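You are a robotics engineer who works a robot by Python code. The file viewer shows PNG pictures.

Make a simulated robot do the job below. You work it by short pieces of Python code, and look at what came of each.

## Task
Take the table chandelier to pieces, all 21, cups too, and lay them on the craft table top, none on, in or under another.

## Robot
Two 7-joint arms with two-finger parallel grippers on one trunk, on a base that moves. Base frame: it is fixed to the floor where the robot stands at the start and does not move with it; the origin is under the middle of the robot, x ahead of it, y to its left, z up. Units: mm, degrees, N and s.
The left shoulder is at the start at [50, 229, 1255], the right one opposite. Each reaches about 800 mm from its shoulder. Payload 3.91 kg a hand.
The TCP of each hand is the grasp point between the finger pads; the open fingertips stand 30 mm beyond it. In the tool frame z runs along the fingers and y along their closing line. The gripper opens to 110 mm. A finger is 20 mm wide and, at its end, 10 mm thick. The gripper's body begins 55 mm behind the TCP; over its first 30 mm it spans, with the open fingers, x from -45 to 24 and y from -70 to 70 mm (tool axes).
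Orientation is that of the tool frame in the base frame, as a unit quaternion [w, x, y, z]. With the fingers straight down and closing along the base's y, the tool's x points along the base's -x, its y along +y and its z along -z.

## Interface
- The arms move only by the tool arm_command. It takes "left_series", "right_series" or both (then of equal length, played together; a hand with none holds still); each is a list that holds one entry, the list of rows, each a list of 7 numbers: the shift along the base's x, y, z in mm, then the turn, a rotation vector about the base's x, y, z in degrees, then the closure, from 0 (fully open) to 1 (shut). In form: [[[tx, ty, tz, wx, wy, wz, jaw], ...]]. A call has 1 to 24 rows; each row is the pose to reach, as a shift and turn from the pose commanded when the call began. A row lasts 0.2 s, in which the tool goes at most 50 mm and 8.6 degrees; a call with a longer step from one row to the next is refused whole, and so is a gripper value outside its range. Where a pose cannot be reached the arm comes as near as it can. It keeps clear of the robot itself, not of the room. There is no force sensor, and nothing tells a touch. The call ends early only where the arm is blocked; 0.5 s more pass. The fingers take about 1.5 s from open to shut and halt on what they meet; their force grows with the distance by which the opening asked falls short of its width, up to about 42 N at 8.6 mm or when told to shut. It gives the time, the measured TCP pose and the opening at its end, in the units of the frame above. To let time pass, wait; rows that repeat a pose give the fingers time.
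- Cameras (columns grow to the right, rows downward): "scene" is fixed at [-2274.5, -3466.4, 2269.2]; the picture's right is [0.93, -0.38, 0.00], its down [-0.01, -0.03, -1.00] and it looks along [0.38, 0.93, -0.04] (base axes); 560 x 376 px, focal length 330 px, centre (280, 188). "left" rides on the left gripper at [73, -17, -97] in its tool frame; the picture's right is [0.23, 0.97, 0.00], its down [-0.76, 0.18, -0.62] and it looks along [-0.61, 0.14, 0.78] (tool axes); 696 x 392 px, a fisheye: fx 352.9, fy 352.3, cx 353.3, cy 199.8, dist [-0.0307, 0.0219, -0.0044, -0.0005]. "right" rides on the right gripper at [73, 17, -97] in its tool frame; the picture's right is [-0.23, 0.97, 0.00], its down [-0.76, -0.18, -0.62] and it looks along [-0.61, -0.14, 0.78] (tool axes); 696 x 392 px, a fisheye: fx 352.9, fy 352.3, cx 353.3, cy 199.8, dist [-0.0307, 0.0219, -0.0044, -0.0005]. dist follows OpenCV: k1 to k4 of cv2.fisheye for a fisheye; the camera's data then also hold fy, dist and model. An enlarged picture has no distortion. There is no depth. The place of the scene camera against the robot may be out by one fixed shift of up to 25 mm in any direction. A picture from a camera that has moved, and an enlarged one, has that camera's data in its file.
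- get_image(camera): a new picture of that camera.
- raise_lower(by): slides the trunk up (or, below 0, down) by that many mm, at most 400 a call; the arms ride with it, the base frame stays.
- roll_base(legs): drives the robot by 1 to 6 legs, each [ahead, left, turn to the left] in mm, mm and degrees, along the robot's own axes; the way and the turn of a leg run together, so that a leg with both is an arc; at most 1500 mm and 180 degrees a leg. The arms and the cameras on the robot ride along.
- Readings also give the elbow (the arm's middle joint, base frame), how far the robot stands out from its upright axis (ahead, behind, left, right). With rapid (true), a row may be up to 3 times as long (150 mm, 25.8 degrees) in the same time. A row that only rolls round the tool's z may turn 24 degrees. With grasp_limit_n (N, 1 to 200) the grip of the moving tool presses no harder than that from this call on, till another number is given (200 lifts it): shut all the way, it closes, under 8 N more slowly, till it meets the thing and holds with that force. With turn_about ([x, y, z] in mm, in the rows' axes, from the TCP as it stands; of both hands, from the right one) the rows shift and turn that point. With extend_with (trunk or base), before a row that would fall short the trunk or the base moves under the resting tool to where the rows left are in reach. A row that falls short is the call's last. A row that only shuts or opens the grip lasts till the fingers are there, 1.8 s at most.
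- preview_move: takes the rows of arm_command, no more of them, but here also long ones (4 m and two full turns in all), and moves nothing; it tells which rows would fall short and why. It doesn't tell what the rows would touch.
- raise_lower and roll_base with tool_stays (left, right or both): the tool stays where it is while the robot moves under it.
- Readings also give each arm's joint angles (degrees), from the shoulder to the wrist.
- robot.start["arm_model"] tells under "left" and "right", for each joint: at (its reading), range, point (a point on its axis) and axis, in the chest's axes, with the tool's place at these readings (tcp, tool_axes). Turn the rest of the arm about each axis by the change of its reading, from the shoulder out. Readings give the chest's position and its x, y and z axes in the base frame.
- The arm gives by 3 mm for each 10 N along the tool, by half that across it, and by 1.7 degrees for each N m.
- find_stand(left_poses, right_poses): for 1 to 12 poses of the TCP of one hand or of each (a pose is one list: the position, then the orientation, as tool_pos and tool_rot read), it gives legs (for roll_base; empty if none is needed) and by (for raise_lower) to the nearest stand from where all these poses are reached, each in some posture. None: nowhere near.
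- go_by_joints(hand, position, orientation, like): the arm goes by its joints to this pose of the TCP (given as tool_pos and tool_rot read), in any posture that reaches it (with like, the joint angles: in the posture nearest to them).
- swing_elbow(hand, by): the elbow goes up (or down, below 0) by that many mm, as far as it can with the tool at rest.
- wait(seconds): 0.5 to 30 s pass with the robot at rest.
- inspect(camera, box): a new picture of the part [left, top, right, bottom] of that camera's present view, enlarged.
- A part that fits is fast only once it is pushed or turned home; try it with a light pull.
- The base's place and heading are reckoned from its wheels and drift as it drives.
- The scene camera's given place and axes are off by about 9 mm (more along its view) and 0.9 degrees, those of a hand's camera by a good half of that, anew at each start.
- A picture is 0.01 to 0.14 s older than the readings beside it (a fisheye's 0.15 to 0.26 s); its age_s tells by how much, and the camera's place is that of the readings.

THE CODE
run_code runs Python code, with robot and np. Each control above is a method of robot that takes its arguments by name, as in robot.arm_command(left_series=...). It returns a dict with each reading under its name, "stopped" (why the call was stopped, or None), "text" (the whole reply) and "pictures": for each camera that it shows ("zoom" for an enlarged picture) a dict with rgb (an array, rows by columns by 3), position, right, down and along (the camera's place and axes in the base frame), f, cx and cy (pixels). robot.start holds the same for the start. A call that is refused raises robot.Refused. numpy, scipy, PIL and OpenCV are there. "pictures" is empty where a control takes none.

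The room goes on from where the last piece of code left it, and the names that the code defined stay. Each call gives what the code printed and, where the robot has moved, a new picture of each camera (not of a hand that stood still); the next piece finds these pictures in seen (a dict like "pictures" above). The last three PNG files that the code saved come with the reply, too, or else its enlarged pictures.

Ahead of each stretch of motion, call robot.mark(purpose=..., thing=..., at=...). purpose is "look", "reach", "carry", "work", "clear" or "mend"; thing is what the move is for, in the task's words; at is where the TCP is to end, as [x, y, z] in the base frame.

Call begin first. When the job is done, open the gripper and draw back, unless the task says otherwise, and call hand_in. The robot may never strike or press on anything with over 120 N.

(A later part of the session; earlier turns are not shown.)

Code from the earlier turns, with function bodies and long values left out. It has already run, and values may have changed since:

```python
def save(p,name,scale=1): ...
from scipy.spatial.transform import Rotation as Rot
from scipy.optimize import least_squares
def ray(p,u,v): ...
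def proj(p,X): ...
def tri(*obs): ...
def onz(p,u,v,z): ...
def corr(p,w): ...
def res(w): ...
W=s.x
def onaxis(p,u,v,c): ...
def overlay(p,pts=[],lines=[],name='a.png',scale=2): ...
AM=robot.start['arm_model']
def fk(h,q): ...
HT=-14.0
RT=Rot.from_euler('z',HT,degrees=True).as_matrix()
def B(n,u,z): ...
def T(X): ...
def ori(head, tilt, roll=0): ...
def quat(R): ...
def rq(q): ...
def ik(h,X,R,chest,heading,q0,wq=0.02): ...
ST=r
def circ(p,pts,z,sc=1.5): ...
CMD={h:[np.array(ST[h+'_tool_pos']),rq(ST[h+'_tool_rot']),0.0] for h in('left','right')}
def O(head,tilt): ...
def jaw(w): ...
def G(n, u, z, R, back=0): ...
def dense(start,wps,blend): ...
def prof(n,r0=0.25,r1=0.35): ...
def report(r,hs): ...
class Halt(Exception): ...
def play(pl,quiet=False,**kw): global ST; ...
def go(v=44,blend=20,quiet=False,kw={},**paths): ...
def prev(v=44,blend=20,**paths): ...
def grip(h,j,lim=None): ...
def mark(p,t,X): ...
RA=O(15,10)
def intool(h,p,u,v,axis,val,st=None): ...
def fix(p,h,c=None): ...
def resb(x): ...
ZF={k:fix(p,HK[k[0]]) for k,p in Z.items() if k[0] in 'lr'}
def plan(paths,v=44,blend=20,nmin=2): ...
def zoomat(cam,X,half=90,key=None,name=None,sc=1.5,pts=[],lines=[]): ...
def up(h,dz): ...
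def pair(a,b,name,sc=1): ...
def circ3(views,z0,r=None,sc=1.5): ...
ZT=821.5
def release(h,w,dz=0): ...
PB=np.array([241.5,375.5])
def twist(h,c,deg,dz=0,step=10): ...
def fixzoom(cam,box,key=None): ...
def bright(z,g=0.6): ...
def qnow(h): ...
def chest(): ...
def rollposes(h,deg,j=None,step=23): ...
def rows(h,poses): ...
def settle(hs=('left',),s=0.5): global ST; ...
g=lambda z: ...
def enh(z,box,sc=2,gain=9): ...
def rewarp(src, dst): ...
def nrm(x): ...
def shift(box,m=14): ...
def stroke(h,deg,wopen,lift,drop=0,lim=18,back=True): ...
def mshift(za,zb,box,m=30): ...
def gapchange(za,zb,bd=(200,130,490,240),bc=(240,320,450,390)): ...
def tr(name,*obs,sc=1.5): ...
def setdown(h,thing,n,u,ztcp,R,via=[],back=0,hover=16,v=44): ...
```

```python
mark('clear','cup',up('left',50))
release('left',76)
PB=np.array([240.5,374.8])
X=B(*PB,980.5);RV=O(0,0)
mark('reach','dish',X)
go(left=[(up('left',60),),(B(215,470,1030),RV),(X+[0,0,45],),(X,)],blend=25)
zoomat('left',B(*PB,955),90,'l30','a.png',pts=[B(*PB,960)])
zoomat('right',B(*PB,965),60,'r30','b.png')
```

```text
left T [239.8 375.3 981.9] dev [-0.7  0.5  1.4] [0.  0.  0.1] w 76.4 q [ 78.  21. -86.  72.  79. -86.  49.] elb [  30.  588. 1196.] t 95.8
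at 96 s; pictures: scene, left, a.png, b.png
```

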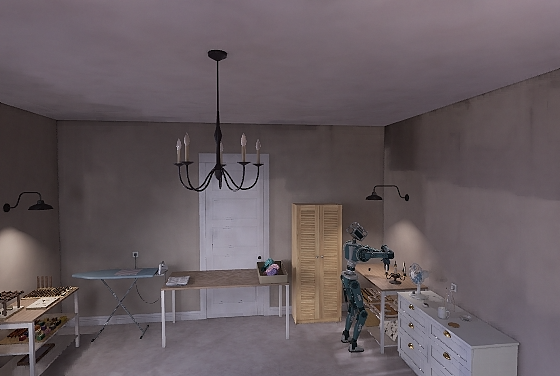

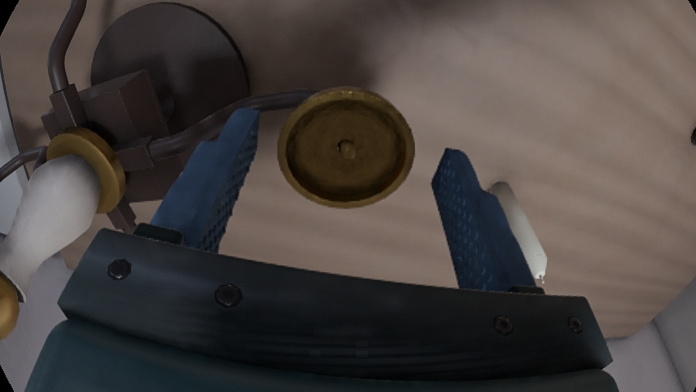

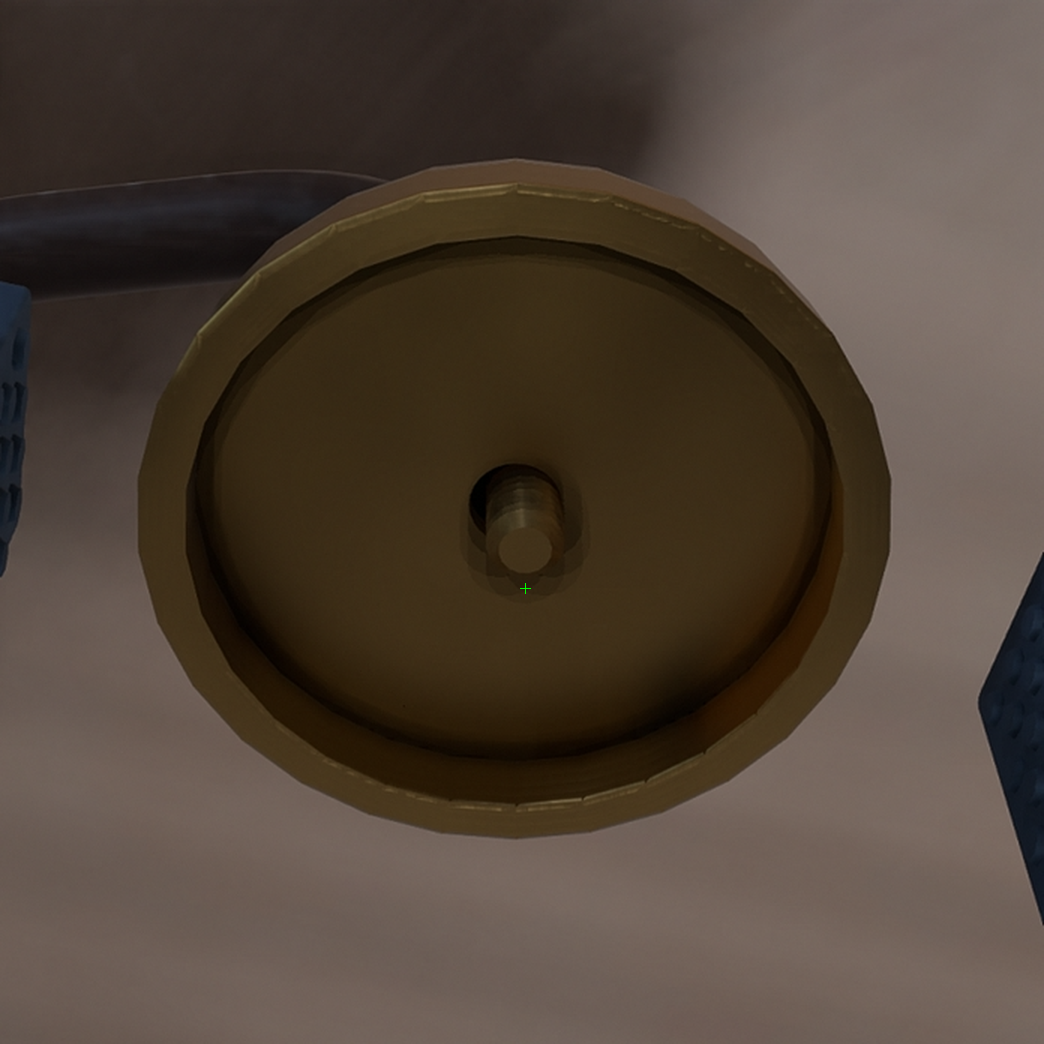

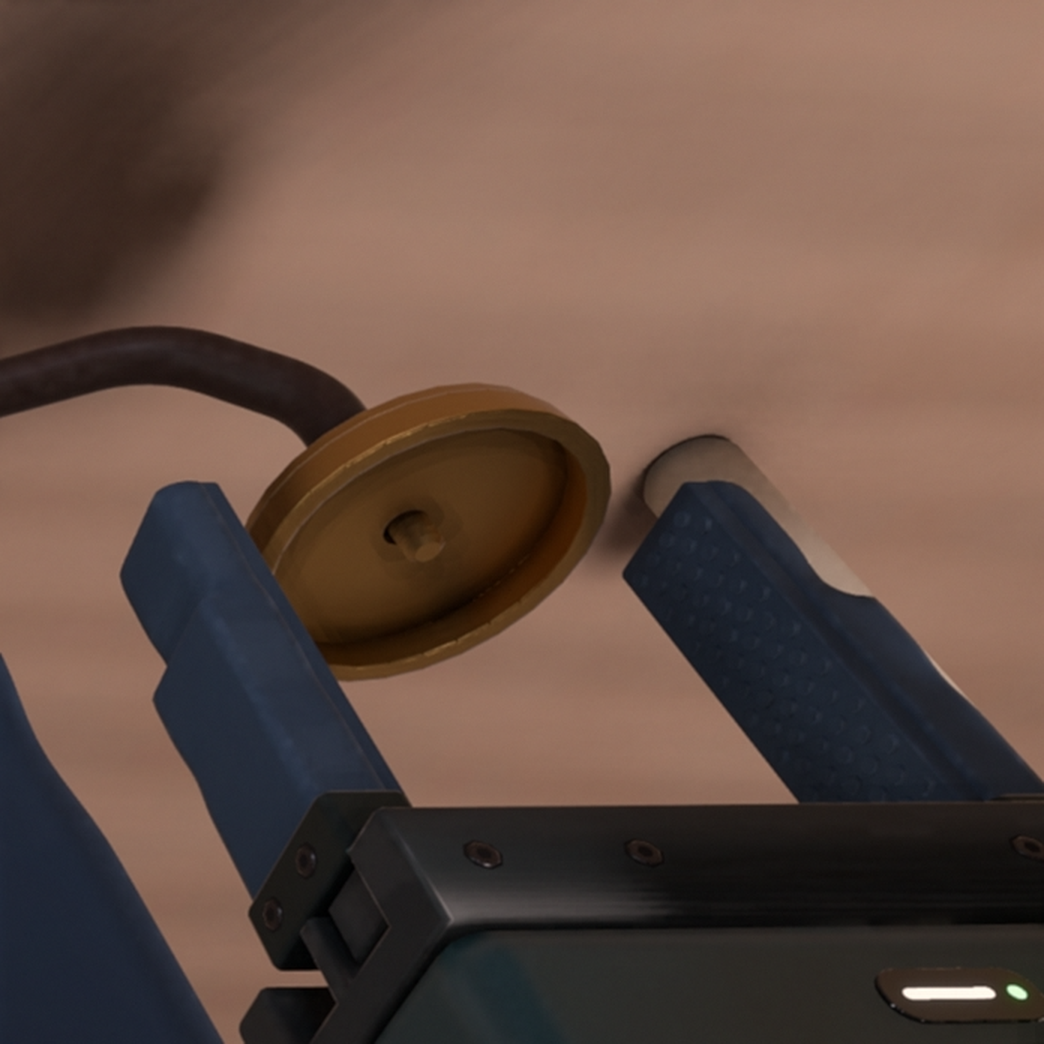

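```python
c,e=circ3({'l30':[(138,520),(198,335),(335,224),(518,184),(705,225),(845,350),(890,520),(800,718),(518,838),(240,735)]},957,27.8);print(c,e)
dz=float(np.clip((c[2]-8+30)-ST['left_tool_pos'][2],-4,0));print(dz)
mark('reach','dish',up('left',dz))
play({'left':[[up('left',dz),CMD['left'][1],CMD['left'][2]]]},quiet=True)
grip('left',1.0,12)
zg_=ST['left_tool_pos'][2]
assert 53<ST['left_width']<58
mark('carry','dish',up('left',25))
go(left=[(up('left',25),)],v=12)
zoomat('left',B(*PB,975),90,'l31','a.png')
zoomat('right',B(*PB,965),60,'r31','b.png')
```

```text
[239.6 373.8 956.5  27.8] 0.5
-3.4094912350647064
left T [240.  373.9 978.6] dev [-0.5 -0.9  1.5] [ 0.1  0.  -0. ] w 55.0 q [ 77.  21. -86.  72.  79. -86.  49.] elb [  26.  585. 1194.] t 98.3
left T [ 239.7  375.  1003.4] dev [-0.8  0.2  1.3] [ 0. -0. -0.] w 55.0 q [ 79.  21. -84.  74.  80. -89.  49.] elb [  29.  590. 1204.] t 99.3
at 99 s; pictures: scene, left, a.png, b.png
```

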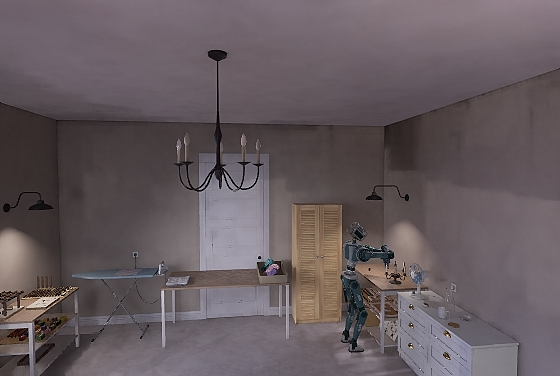

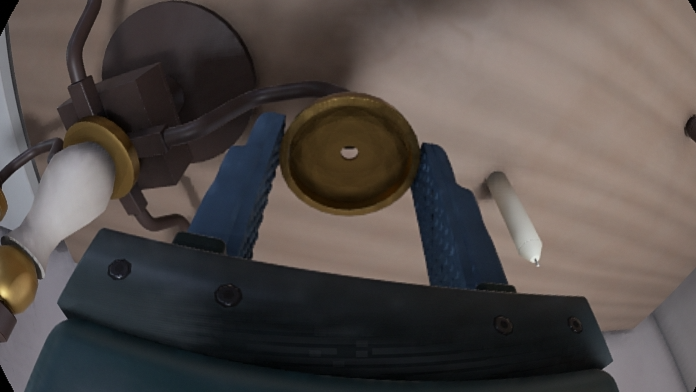

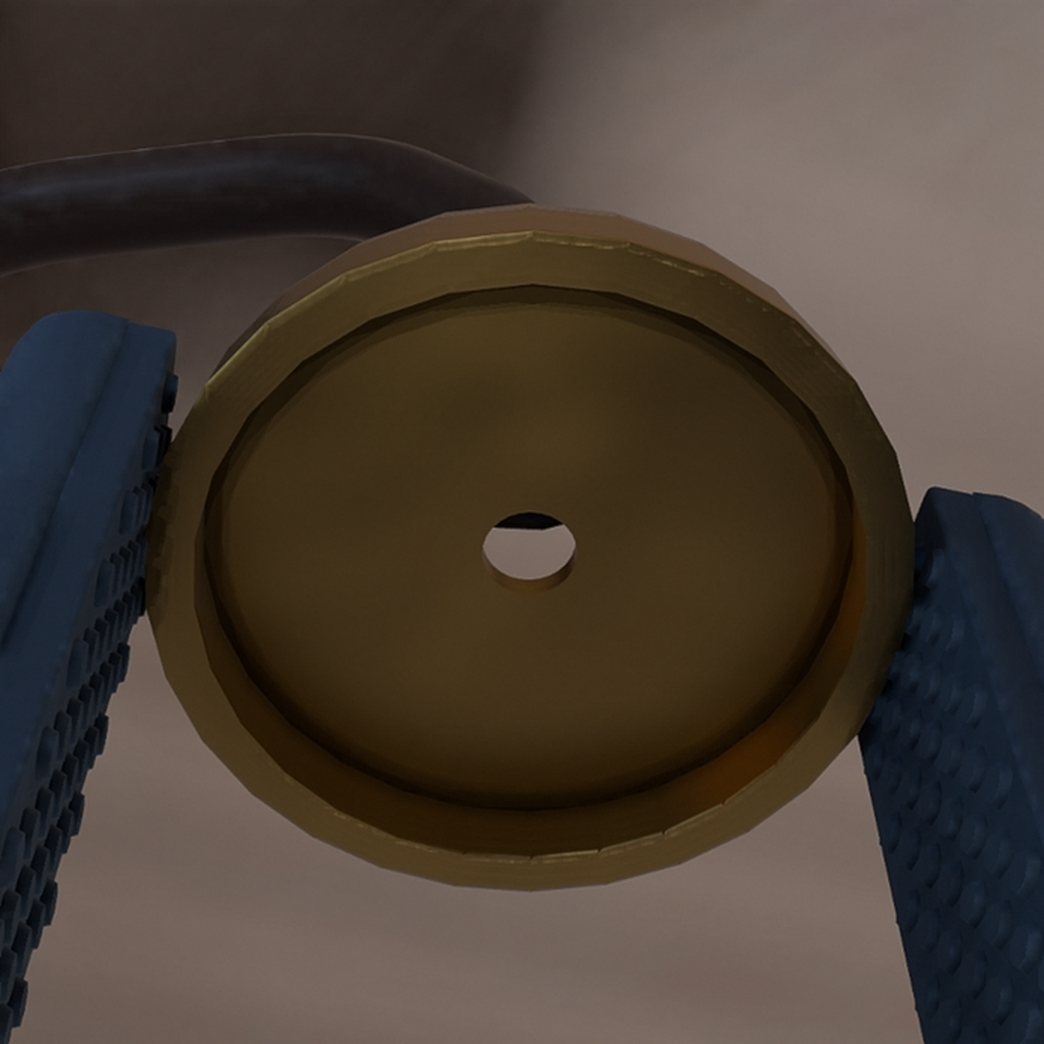

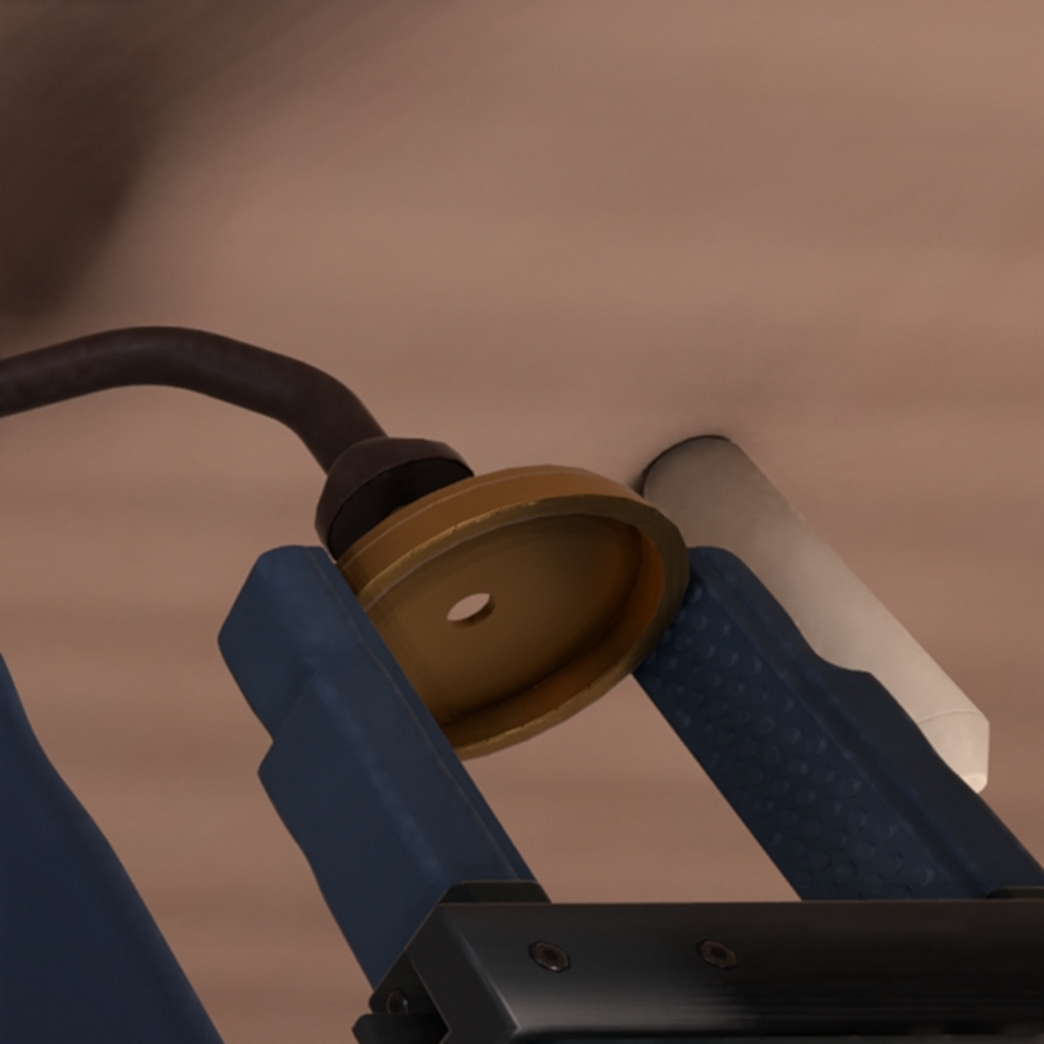

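```python
setdown('left','dish',100,865,850.0,O(30,0),via=[(B(205,480,1005),O(10,0))])
zoomat('left',B(100,865,825),110,'l32','a.png')
RL=O(-55,15);XL=B(140,530,1060)
mark('clear','dish',XL)
release('left',72)
go(left=[(up('left',70),),(XL,RL)],blend=30)
zoomat('left',B(143,175,1000),80,'l33','b.png',pts=[B(143,175,1072),B(143,175,986.5)])
zoomat('right',B(143,175,1010),110,'r33','c.png',pts=[B(143,175,1072),B(143,175,986.5)])
```

```text
left T [ 99.5 863.5 849.8] dev [-0.5 -1.5 -0.2] [-0.   0.1  0.1] w 55.0 q [ 56.  65. -82.  51.  94. -63.  11.] elb [-148.  760. 1178.] t 104.2
left T [ 140.9  530.2 1061.1] dev [0.9 0.2 1.1] [-0.   0.3 -0.1] w 72.2 q [ 78.  64. -77. 111.  89. -79. -13.] elb [-122.  761. 1224.] t 108.5
at 109 s; pictures: scene, left, a.png, b.png, c.png
```

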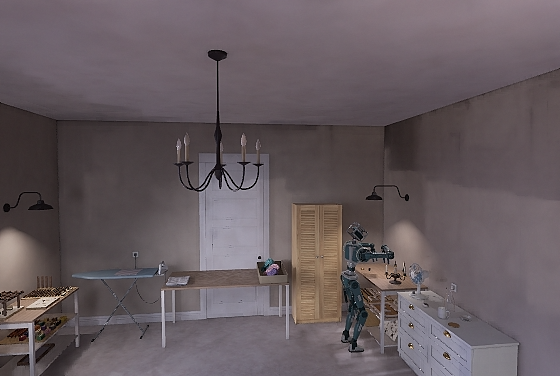

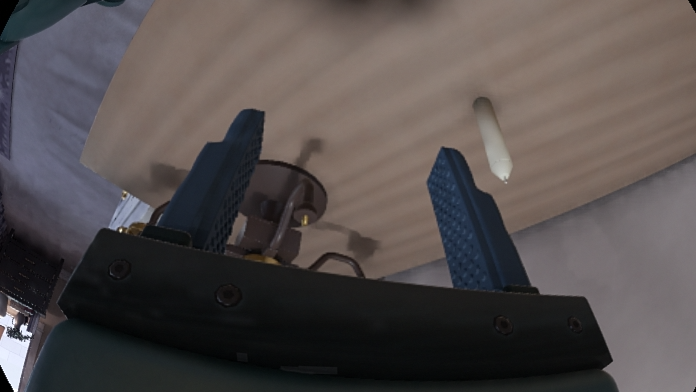

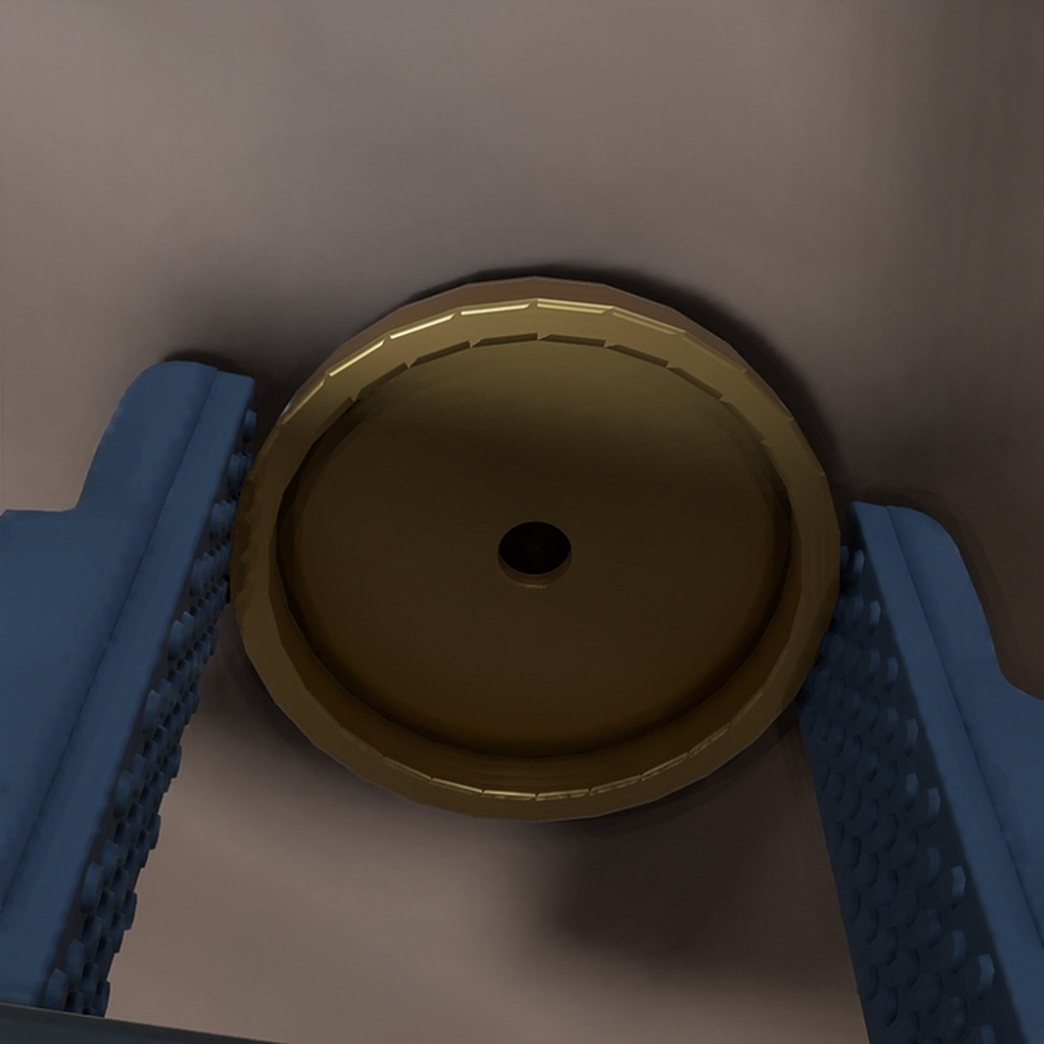

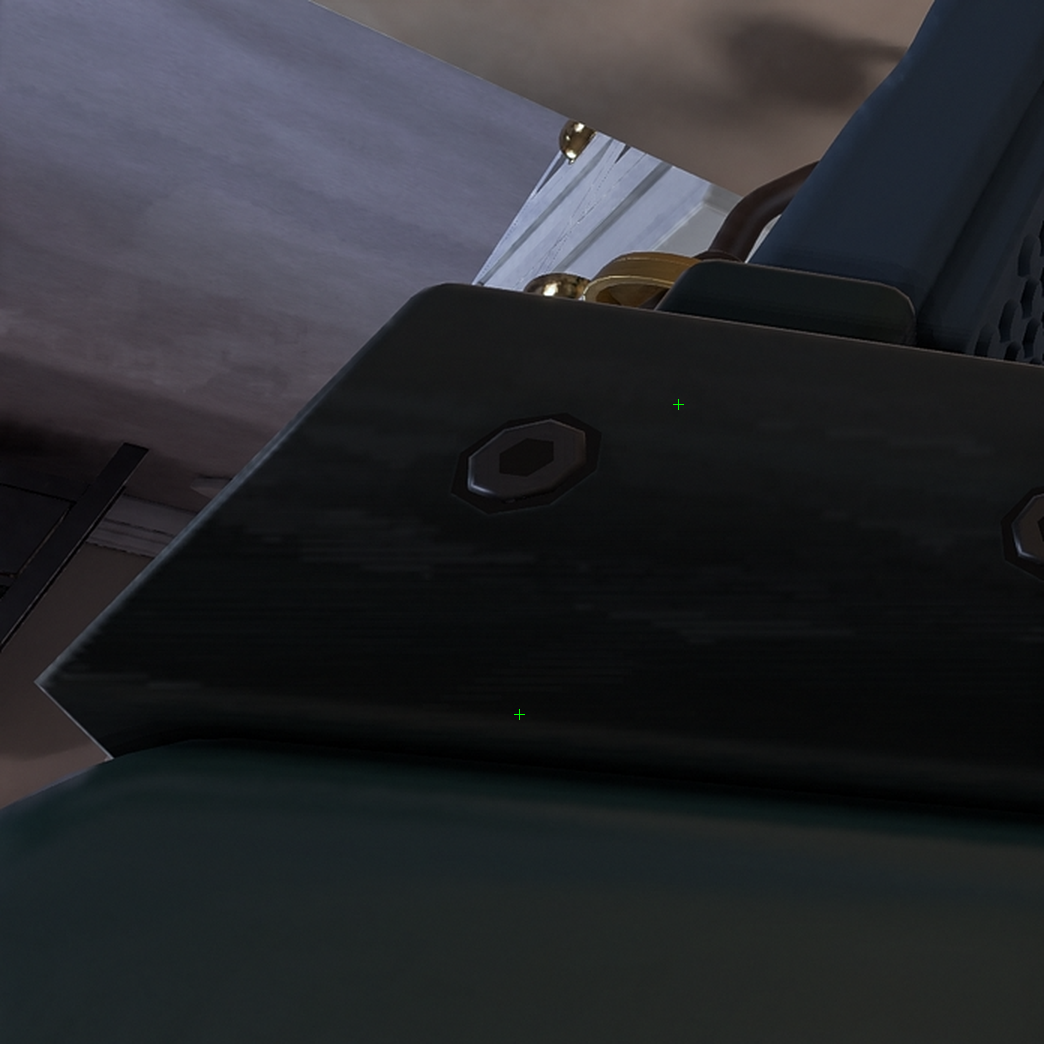

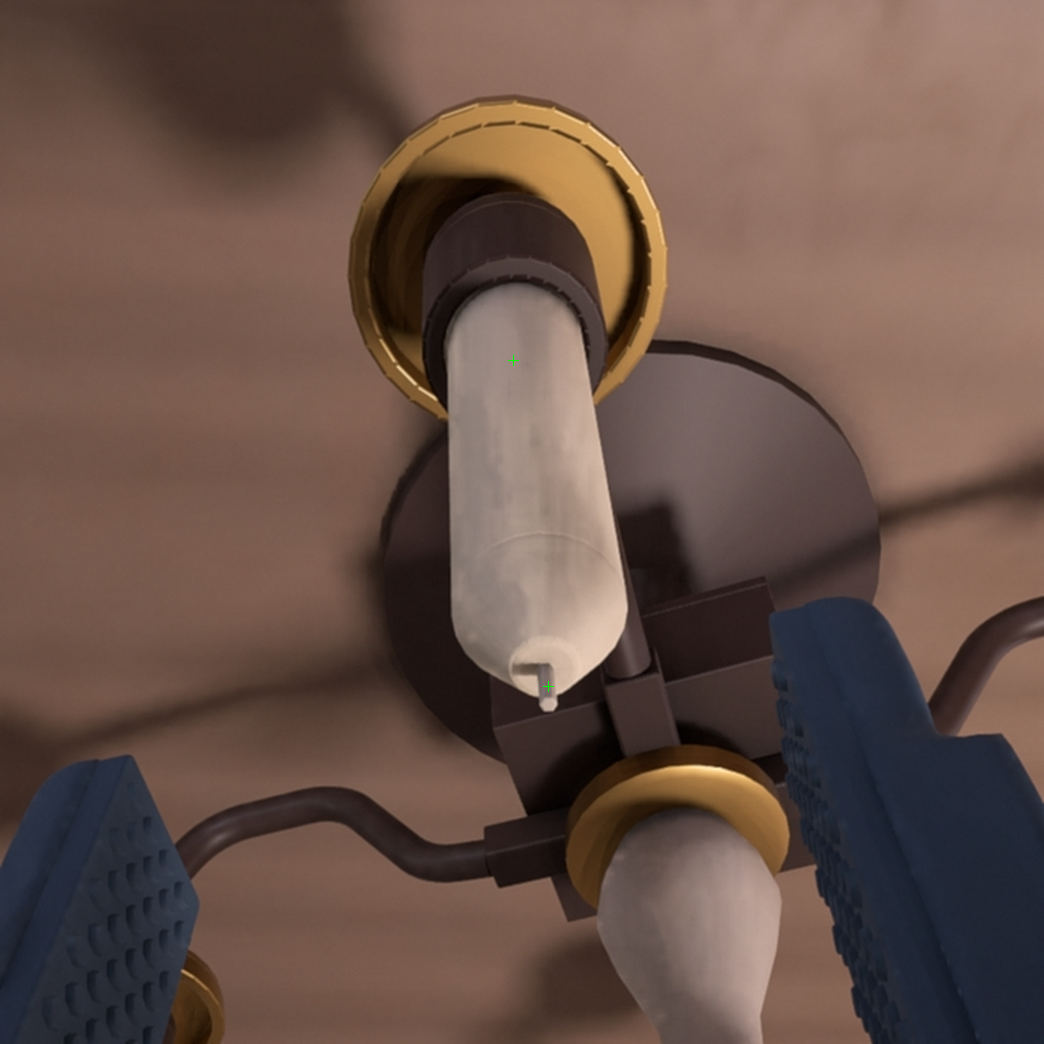

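```python
PC=np.array([444,277.]);PD=np.array([346,73.]);PA=np.array([141.5,175.5]);PO=np.array([291.5,225.5])
print(ST['stands out'],ST['robot x, y, heading'])
for h in('left','right'):
    r=robot.find_stand(**{h+'_poses':[list(map(float,np.r_[B(*PC,994),quat(O(0,0))]))]});print(h,r['text'])
r=robot.find_stand(left_poses=[list(map(float,np.r_[B(*PC,994),quat(O(0,0))])),list(map(float,np.r_[B(*PD,994),quat(O(0,0))]))]);print(r['text'])
p=fix(robot.get_image(camera='right')['pictures']['right'],'right')
z=robot.inspect(camera='right',box=[0,150,200,390])['pictures']['zoom'];ZF['rfan']=fix(z,'right');save(z,'a.png',1.5)
z=robot.inspect(camera='scene',box=[398,255,436,300])['pictures']['zoom'];ZF['sfan']=corr(z,W);save(z,'b.png',2.5)
```

```text
[501.0, 295.0, 566.0, 462.0] [197.0, 129.8, -10.8]
left legs: [[0.0, 225.0, 0.0], [0.0, 0.0, -90.0]]
by: 0.0
right legs: [[0.0, 225.0, 0.0], [0.0, 0.0, 60.0]]
by: 0.0
legs: [[0.0, 225.0, 0.0], [0.0, 0.0, -90.0]]
by: -100.0
at 109 s; pictures: scene, a.png, b.png
```

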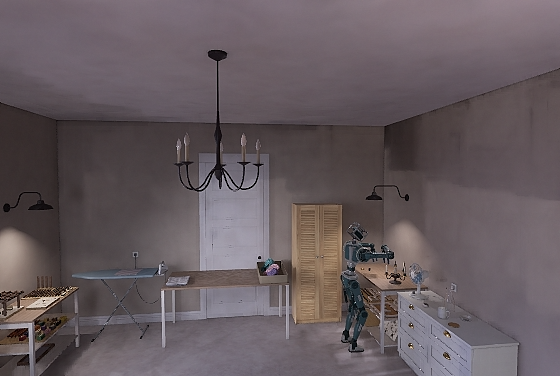

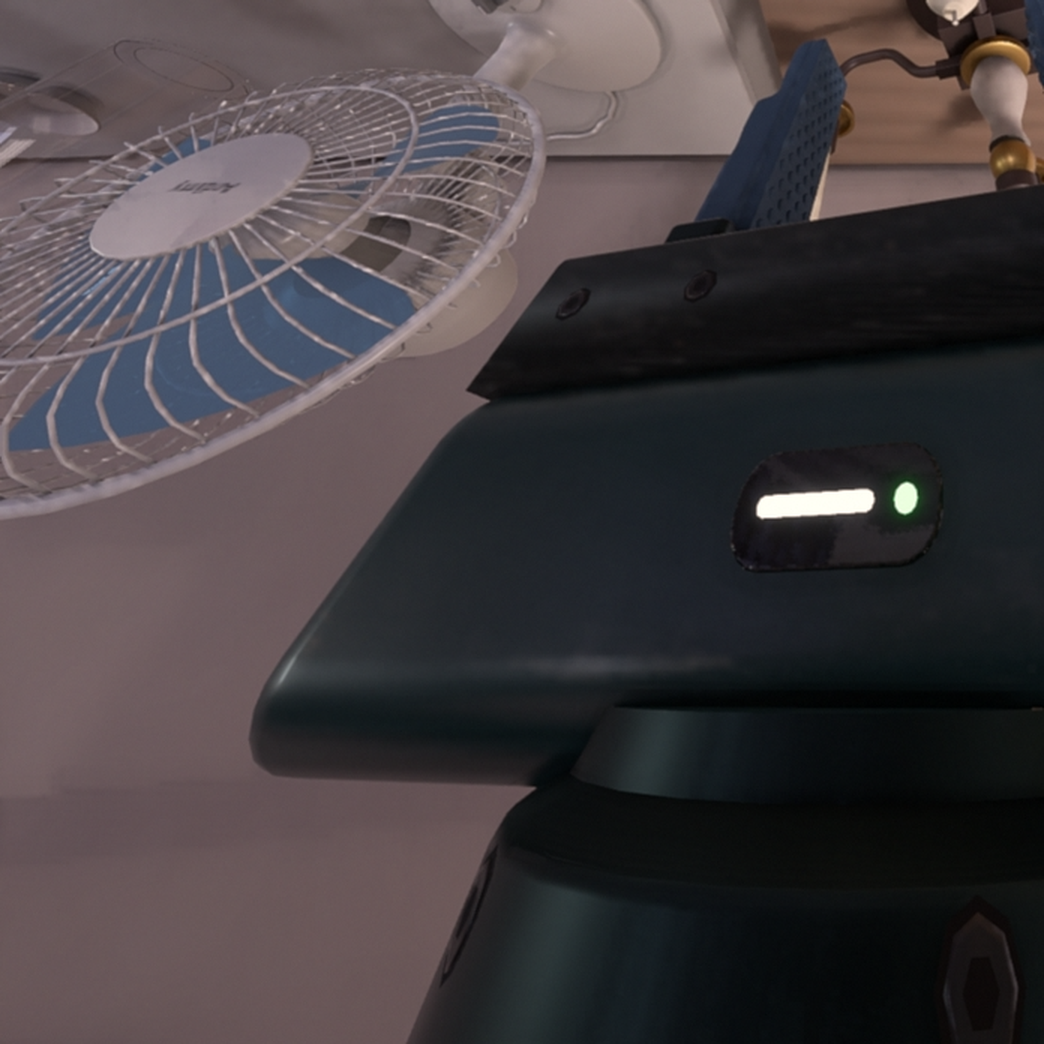

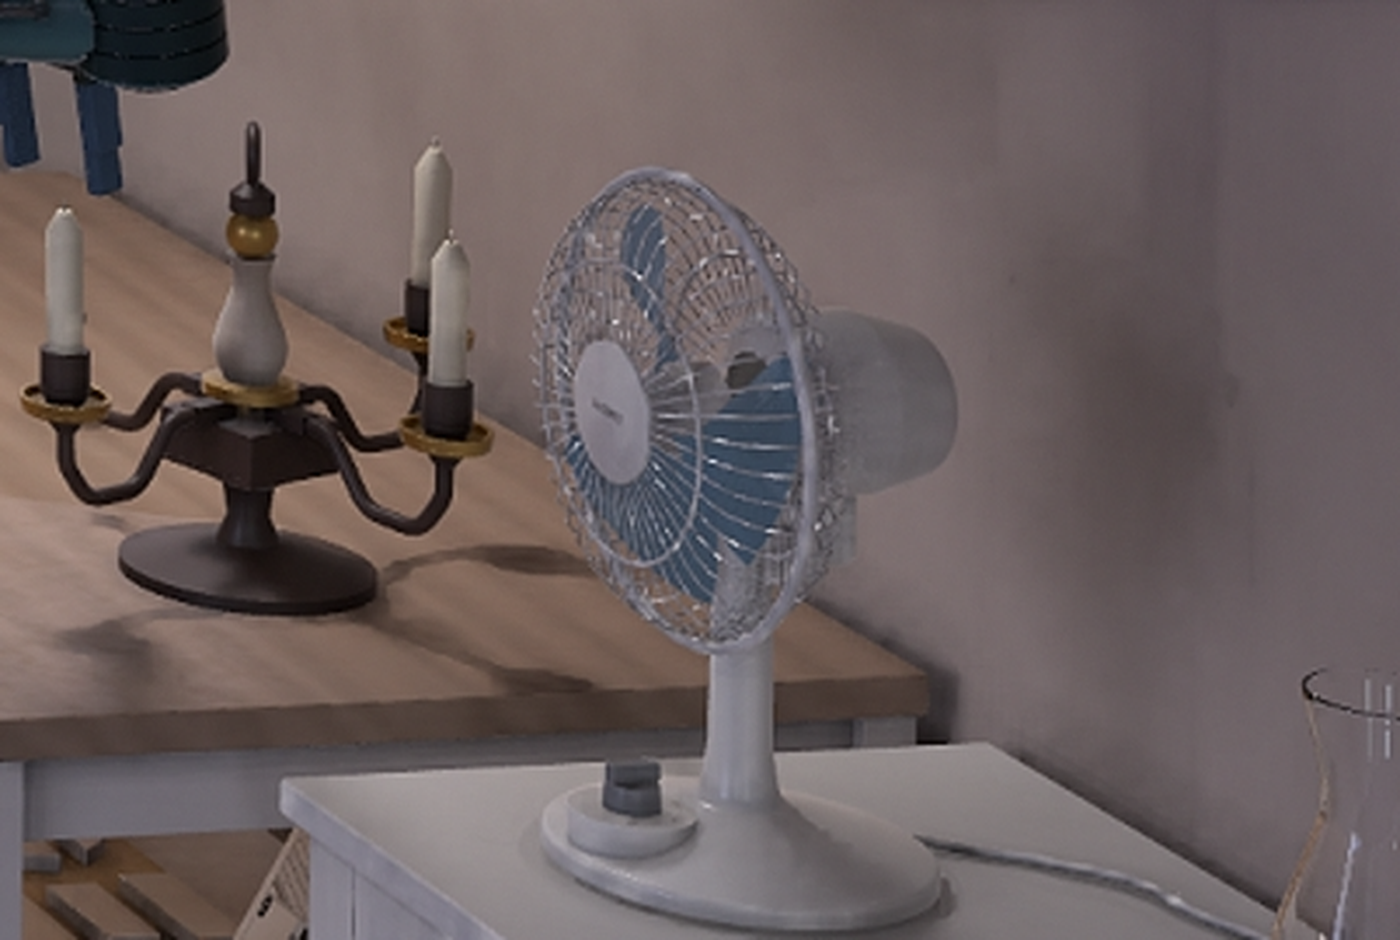

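```python
zs=dict(ZF['sfan'])
K=[(B(*PA,986.5),66/2.5,354/2.5),(B(*PD,986.5),449/2.5,384/2.5),(B(*PC,986.5),428/2.5,284/2.5),(B(0,5,821.5),None,None)][:3]
s=least_squares(lambda w:np.r_[np.concatenate([(proj(corr(zs,w),X)[0]-[u,v]) for X,u,v in K]),np.array(w)*2],[0,0,0]);print(s.x.round(3).tolist(),s.fun)
W=(Rot.from_rotvec(np.radians(s.x))*Rot.from_rotvec(np.radians(W))).as_rotvec(degrees=True);ZF['sfan']=corr(zs,s.x)
print('logo',tr('logo',('rfan',205,188),('sfan',607*1.5/2.5,411*1.5/2.5)))
pts={'rfan':[(u/1.5,v/1.5) for u,v in [(0,511),(150,473),(330,388),(460,283),(533,180),(530,108),(470,78)]],'sfan':[(u/2.5,v/2.5) for u,v in [(655,172),(730,215),(790,330),(812,480),(795,590),(735,650),(590,210),(555,280)]]}
def f(x):
    nrm_=np.array([np.cos(x[3])*np.cos(x[5]),np.sin(x[3])*np.cos(x[5]),np.sin(x[5])]);out=[]
    for k,P in pts.items():
        for u,v in P:
            o,d=ray(ZF[k],u,v);X=o+d*((x[:3]-o)@nrm_)/(d@nrm_);out.append(np.linalg.norm(X-x[:3])-x[4])
    return out
s=least_squares(f,[680,-470,1050,np.radians(170),140,0]);print(T(s.x[:3]),np.degrees(s.x[3])-HT,s.x[4],np.degrees(s.x[5]),s.fun)
a=s.x[3];FAN=[s.x[:3]+s.x[4]*(np.cos(t)*np.array([np.sin(a),-np.cos(a),0])+np.sin(t)*np.array([0,0,1])) for t in np.radians(np.arange(0,360,10))]
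print('edge',T(FAN[0]),'to D',min(np.linalg.norm(T(X)[:2]-PD) for X in FAN))
```

```text
[0.433, 0.349, -0.152] [-2.4 -0.6  1.2  0.6  1.1 -0.   0.9  0.7 -0.3]
logo T [ 267.6 -235.7 1066.2] [2.6, 2.6]
logo [ 267.6 -235.7 1066.2]
[ 312.4 -234.  1064.3] 181.4049835814066 131.88290754049447 1.2251209496185613 [-0.  -3.6 -0.4  0.2  1.  -0.1 -0.2  2.1  2.6 -0.2 -1.7  1.6 -0.9 -1.7  1.2]
edge [ 309.1 -102.1 1064.3] to D 178.9603130739903
at 109 s; pictures: none, as the robot has not moved
```

```python
def test(h,X,R,st,q0,label=''):
    q,e,P=ik(h,X,R,B(st[0],st[1],st[3] if len(st)>3 else 1255),HT+st[2],q0)
    rg=np.array(AM[h]['range']);m=np.minimum(q-rg[:,0],rg[:,1]-q)
    print('%-14s'%label,q.round(0),'err %.1f'%e,'margin %.0f (j%d)'%(m.min(),m.argmin()+1),'elb',T(P[3]).round(0));return q
for st in ((-297,130,-35),(-297,200,-45),(-297,250,-60)):
    print(st)
    q0=[70,30,-80,80,70,-70,40]
    test('left',B(*PC,994),O(0,0),st,q0,'cup C')
    test('left',B(*PO,1100),O(0,0),st,q0,'finial')
    test('left',G(*PO,940,O(-30,45),20),O(-30,45),st,q0,'disc')
    for nm,P,hd in(('A',PA,-72),('B',PB,18),('C',PC,-72),('D',PD,18)):
        test('left',G(*P,922,O(hd,65),22),O(hd,65),st,[40,20,-40,80,30,-50,0],'arm '+nm)
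    for n,u,hd in((100,550,-70),(200,550,-70),(100,700,-70),(80,400,-90),(100,550,120)):
        test('left',B(n,u,853),O(hd,-25),st,q0,'lay %d %d %d'%(n,u,hd))
st=(-295,250,3.2);print(st)
test('right',G(*PD,922,O(18,65),22),O(18,65),st,[80,40,-90,90,-90,50,-100],'arm D')
test('right',G(*PB,922,O(18,65),22),O(18,65),st,[80,40,-90,90,-90,50,-100],'arm B')
for n,u,hd in((100,150,90),(200,70,90),(80,300,90)):test('right',B(n,u,853),O(hd,-25),st,[80,40,-90,90,-90,50,-100],'lay')
```

```text
(-297, 130, -35)
cup C          [ 74.  57. -74.  48.  82. -86.  26.] err 0.0 margin 29 (j6) elb [ 166.  389. 1208.]
finial         [ 80.  75. -72. 100.  89. -99.  60.] err 0.0 margin 16 (j6) elb [ 126.  472. 1244.]
disc           [ 58.  91. -94. 122.  16. -35.  80.] err 0.0 margin 22 (j4) elb [  63.  536. 1246.]
arm A          [ 13.  92. -75. 123.  77.  28. -21.] err 0.0 margin 21 (j4) elb [  59.  540. 1250.]
arm B          [-17. -19.  42. 128. -12. -38.  11.] err 0.0 margin 4 (j2) elb [-234.  261.  966.]
arm C          [ 27.  43.  23.  38.  88. -81. -93.] err 0.0 margin 34 (j6) elb [  95.  398. 1065.]
arm D          [ 23.  18. -33.  88. -38. -88.  80.] err 0.0 margin 27 (j6) elb [ 31. 282. 986.]
lay 100 550 -70 [  42.  103. -105.  109.   64.  -52.  -14.] err 0.0 margin 35 (j4) elb [  18.  562. 1291.]
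lay 200 550 -70 [  50.   95. -100.   90.   76.  -60.  -30.] err 0.0 margin 47 (j3) elb [  48.  547. 1256.]
lay 100 700 -70 [  46.  105. -119.   84.   85.  -35.  -46.] err 0.0 margin 28 (j3) elb [   5.  568. 1294.]
lay 80 400 -90 [  47.   89. -104.  127.   47.  -73.   -0.] err 0.0 margin 17 (j4) elb [  65.  534. 1235.]
lay 100 550 120 [  86.  129. -136.   95.  129.  -35.   88.] err 0.0 margin 11 (j3) elb [-136.  599. 1253.]
(-297, 200, -45)
cup C          [ 71.  68. -74.  59.  85. -84.  35.] err 0.0 margin 31 (j6) elb [ 189.  434. 1216.]
finial         [ 79.  81. -71. 104.  90. -98.  68.] err 0.0 margin 17 (j6) elb [ 162.  494. 1249.]
disc           [ 59.  94. -98. 126.  10. -44.  91.] err 0.0 margin 18 (j4) elb [ 119.  548. 1253.]
arm A          [-60.  56.  12. 128.  35.   0.   6.] err 0.0 margin 6 (j1) elb [ -12.  606. 1152.]
arm B          [-23. -21.  38. 131. -30. -40.  32.] err 0.0 margin 2 (j2) elb [-241.  327.  978.]
arm C          [ 10.  39.  38.  56.  86. -77. -84.] err 0.0 margin 38 (j6) elb [  86.  431. 1029.]
arm D          [ 24.  20. -31.  85. -37. -93.  84.] err 0.0 margin 22 (j6) elb [ 64. 297. 993.]
lay 100 550 -70 [  38.  106. -109.  116.   60.  -48.    2.] err 0.0 margin 28 (j4) elb [  81.  574. 1305.]
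lay 200 550 -70 [  47.  101. -105.   99.   76.  -56.  -18.] err 0.0 margin 42 (j3) elb [  95.  567. 1279.]
lay 100 700 -70 [  34.  109. -122.   96.   77.  -24.  -25.] err 0.0 margin 25 (j3) elb [  73.  577. 1317.]
lay 80 400 -90 [  45.   88. -106.  131.   48.  -74.   13.] err 0.0 margin 13 (j4) elb [ 131.  533. 1231.]
lay 100 550 120 [  82.  140. -140.  105.  126.  -26.   92.] err 0.0 margin 7 (j2) elb [-113.  637. 1271.]
(-297, 250, -60)
cup C          [ 68.  88. -81.  69.  94. -78.  40.] err 0.0 margin 37 (j6) elb [ 208.  452. 1247.]
finial         [ 78. 100. -73. 111.  94. -94.  72.] err 0.0 margin 21 (j6) elb [ 178.  503. 1268.]
disc           [  72.  108. -117.  131.    4.  -46.  100.] err 0.0 margin 13 (j4) elb [ 148.  539. 1270.]
arm A          [  2.  95. -82. 131. -77. -55. 139.] err 0.0 margin 13 (j4) elb [ 196.  474. 1264.]
arm B          [-32. -21.  41. 134. -38. -46.  51.] err 0.0 margin 2 (j2) elb [-231.  397.  998.]
arm C          [ -5.  35.  62.  65.  84. -79. -81.] err 0.0 margin 36 (j6) elb [  86.  429. 1011.]
arm D          [ 16.  26. -19.  90. -36. -98.  85.] err 0.0 margin 17 (j6) elb [ 88. 304. 990.]
lay 100 550 -70 [  32.  109. -121.  120.   52.  -34.   22.] err 0.0 margin 24 (j4) elb [ 159.  516. 1321.]
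lay 200 550 -70 [  41.  109. -116.  104.   79.  -41.  -10.] err 0.0 margin 31 (j3) elb [ 154.  525. 1312.]
lay 100 700 -70 [  34.  105. -145.   98.   37.   -5.   31.] err 0.1 margin 2 (j3) elb [ 162.  518. 1304.]
lay 80 400 -90 [  39.   94. -110.  134.   45.  -66.   28.] err 0.0 margin 10 (j4) elb [ 192.  482. 1252.]
lay 100 550 120 [   5.   95. -132.  106.  -86.  -62.  -14.] err 0.0 margin 15 (j3) elb [ 188.  489. 1264.]
(-295, 250, 3.2)
arm D          [  22.   31.  -30.   89. -162.   30. -159.] err 0.1 margin 2 (j5) elb [-107. -118. 1009.]
arm B          [  93.  -16. -144.   85. -162.   63.  -40.] err 0.1 margin 2 (j5) elb [  58.  135. 1252.]
lay            [  96.   -0. -145.   97.  -91.   60. -170.] err 23.1 margin 2 (j7) elb [  76.   55. 1271.]
lay            [  94.   13. -145.   93. -106.   60. -170.] err 71.2 margin 2 (j3) elb [  76.  -17. 1261.]
lay            [  83.  -14. -128.   77.  -90.   77. -170.] err 29.0 margin 2 (j7) elb [  56.  129. 1209.]
at 109 s; pictures: none, as the robot has not moved
```

```python
BIAS={'left':np.array([0.5,0.5,-1.0]),'right':np.array([0,2.,0])}
X=G(*PA,1040,RA,10)+RT@BIAS['right']
mark('reach','candle',X)
go(right=[(X,RA,jaw(56))],v=35)
zoomat('right',B(*PA,1025),130,'r34','a.png',pts=[B(*PA,1072),B(*PA,986.5)])
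st=(-295,250,3.2)
test('right',G(115,50,895,RA,10),RA,st,qnow('right'));test('right',G(55,50,895,O(0,15),10),O(0,15),st,qnow('right'));test('right',G(*PD,1040,O(0,15),10),O(0,15),st,qnow('right'))
```

```text
right T [ 140.7  177.  1049.2] dev [ 0.8 -0.1 -0.6] [-0.2  0.2  0.1] w 55.4 q [  88.   35.  -91.  112. -101.   85. -114.] elb [  38. -121. 1244.] t 109.7
               [  74.   56. -103.  117. -120.   65. -123.] err 0.0 margin 27 (j4) elb [ -40. -213. 1198.]
               [  67.   60. -104.  131. -137.   71.  -95.] err 0.0 margin 13 (j4) elb [ -63. -227. 1185.]
               [  88.   31.  -90.   68. -101.   77. -139.] err 0.0 margin 33 (j7) elb [  51. -103. 1244.]
at 110 s; pictures: scene, right, a.png
```

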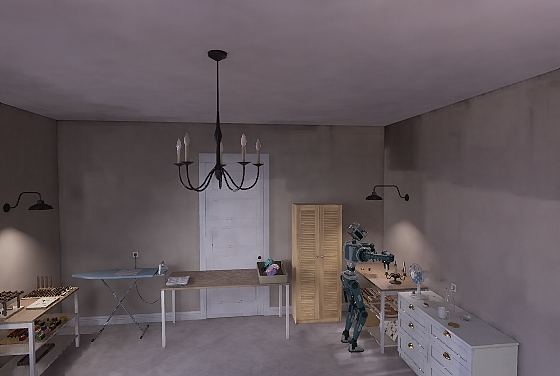

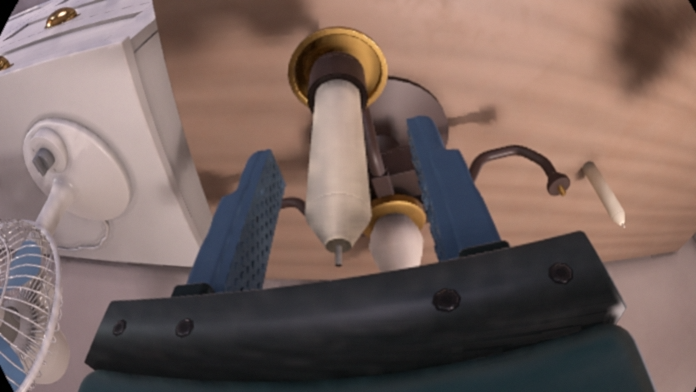

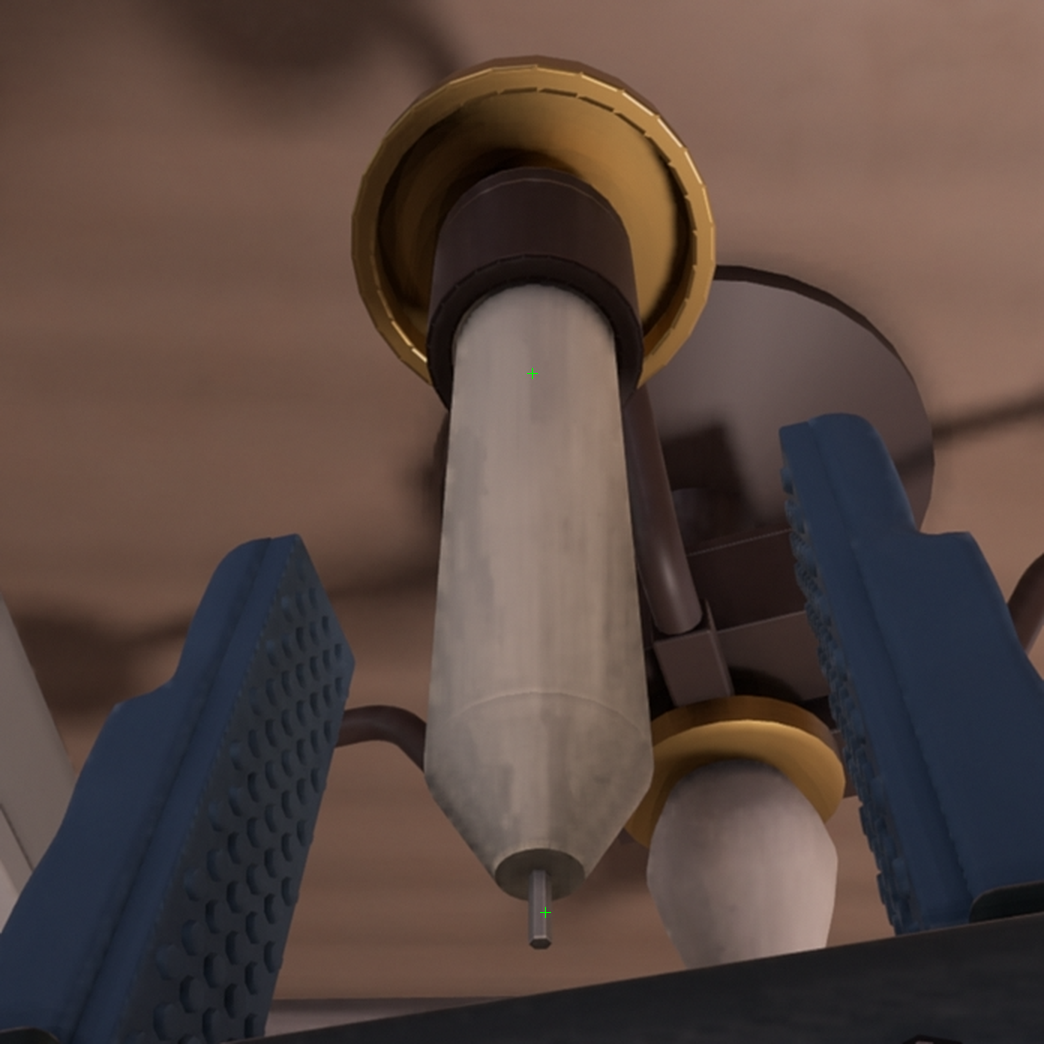

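```python
grip('right',1.0,15)
assert 19<ST['right_width']<23
zt=ST['right_tool_pos'][2]-965+ZT-1
mark('carry','candle',up('right',45))
go(right=[(up('right',42),)],v=16)
zoomat('right',B(*PA,1015),110,'r35','a.png')
assert abs(ST['right_tool_pos'][2]-CMD['right'][0][2])<3
setdown('right','candle',115,52,zt,RA,via=[(G(125,90,1080,RA,10),)],back=10)
zoomat('right',B(115,52,850),110,'r36','b.png')
```

```text
right T [ 140.5  175.4 1049. ] dev [ 0.7 -1.6 -0.8] [-0.3  0.2  0.1] w 20.8 q [  88.   35.  -91.  112. -101.   85. -114.] elb [  38. -121. 1244.] t 112.6
right T [ 138.8  175.9 1093.4] dev [-1.1 -1.2  1.6] [-0.3  0.2  0.1] w 20.8 q [  92.   35.  -88.  113.  -96.   89. -115.] elb [  40. -126. 1267.] t 113.8
right T [112.4  50.4 906. ] dev [-0.9 -1.2  1.5] [-0.2  0.2  0.3] w 20.8 q [  69.   56.  -98.  116. -121.   67. -125.] elb [ -47. -208. 1190.] t 116.9
at 117 s; pictures: scene, right, a.png, b.png
```

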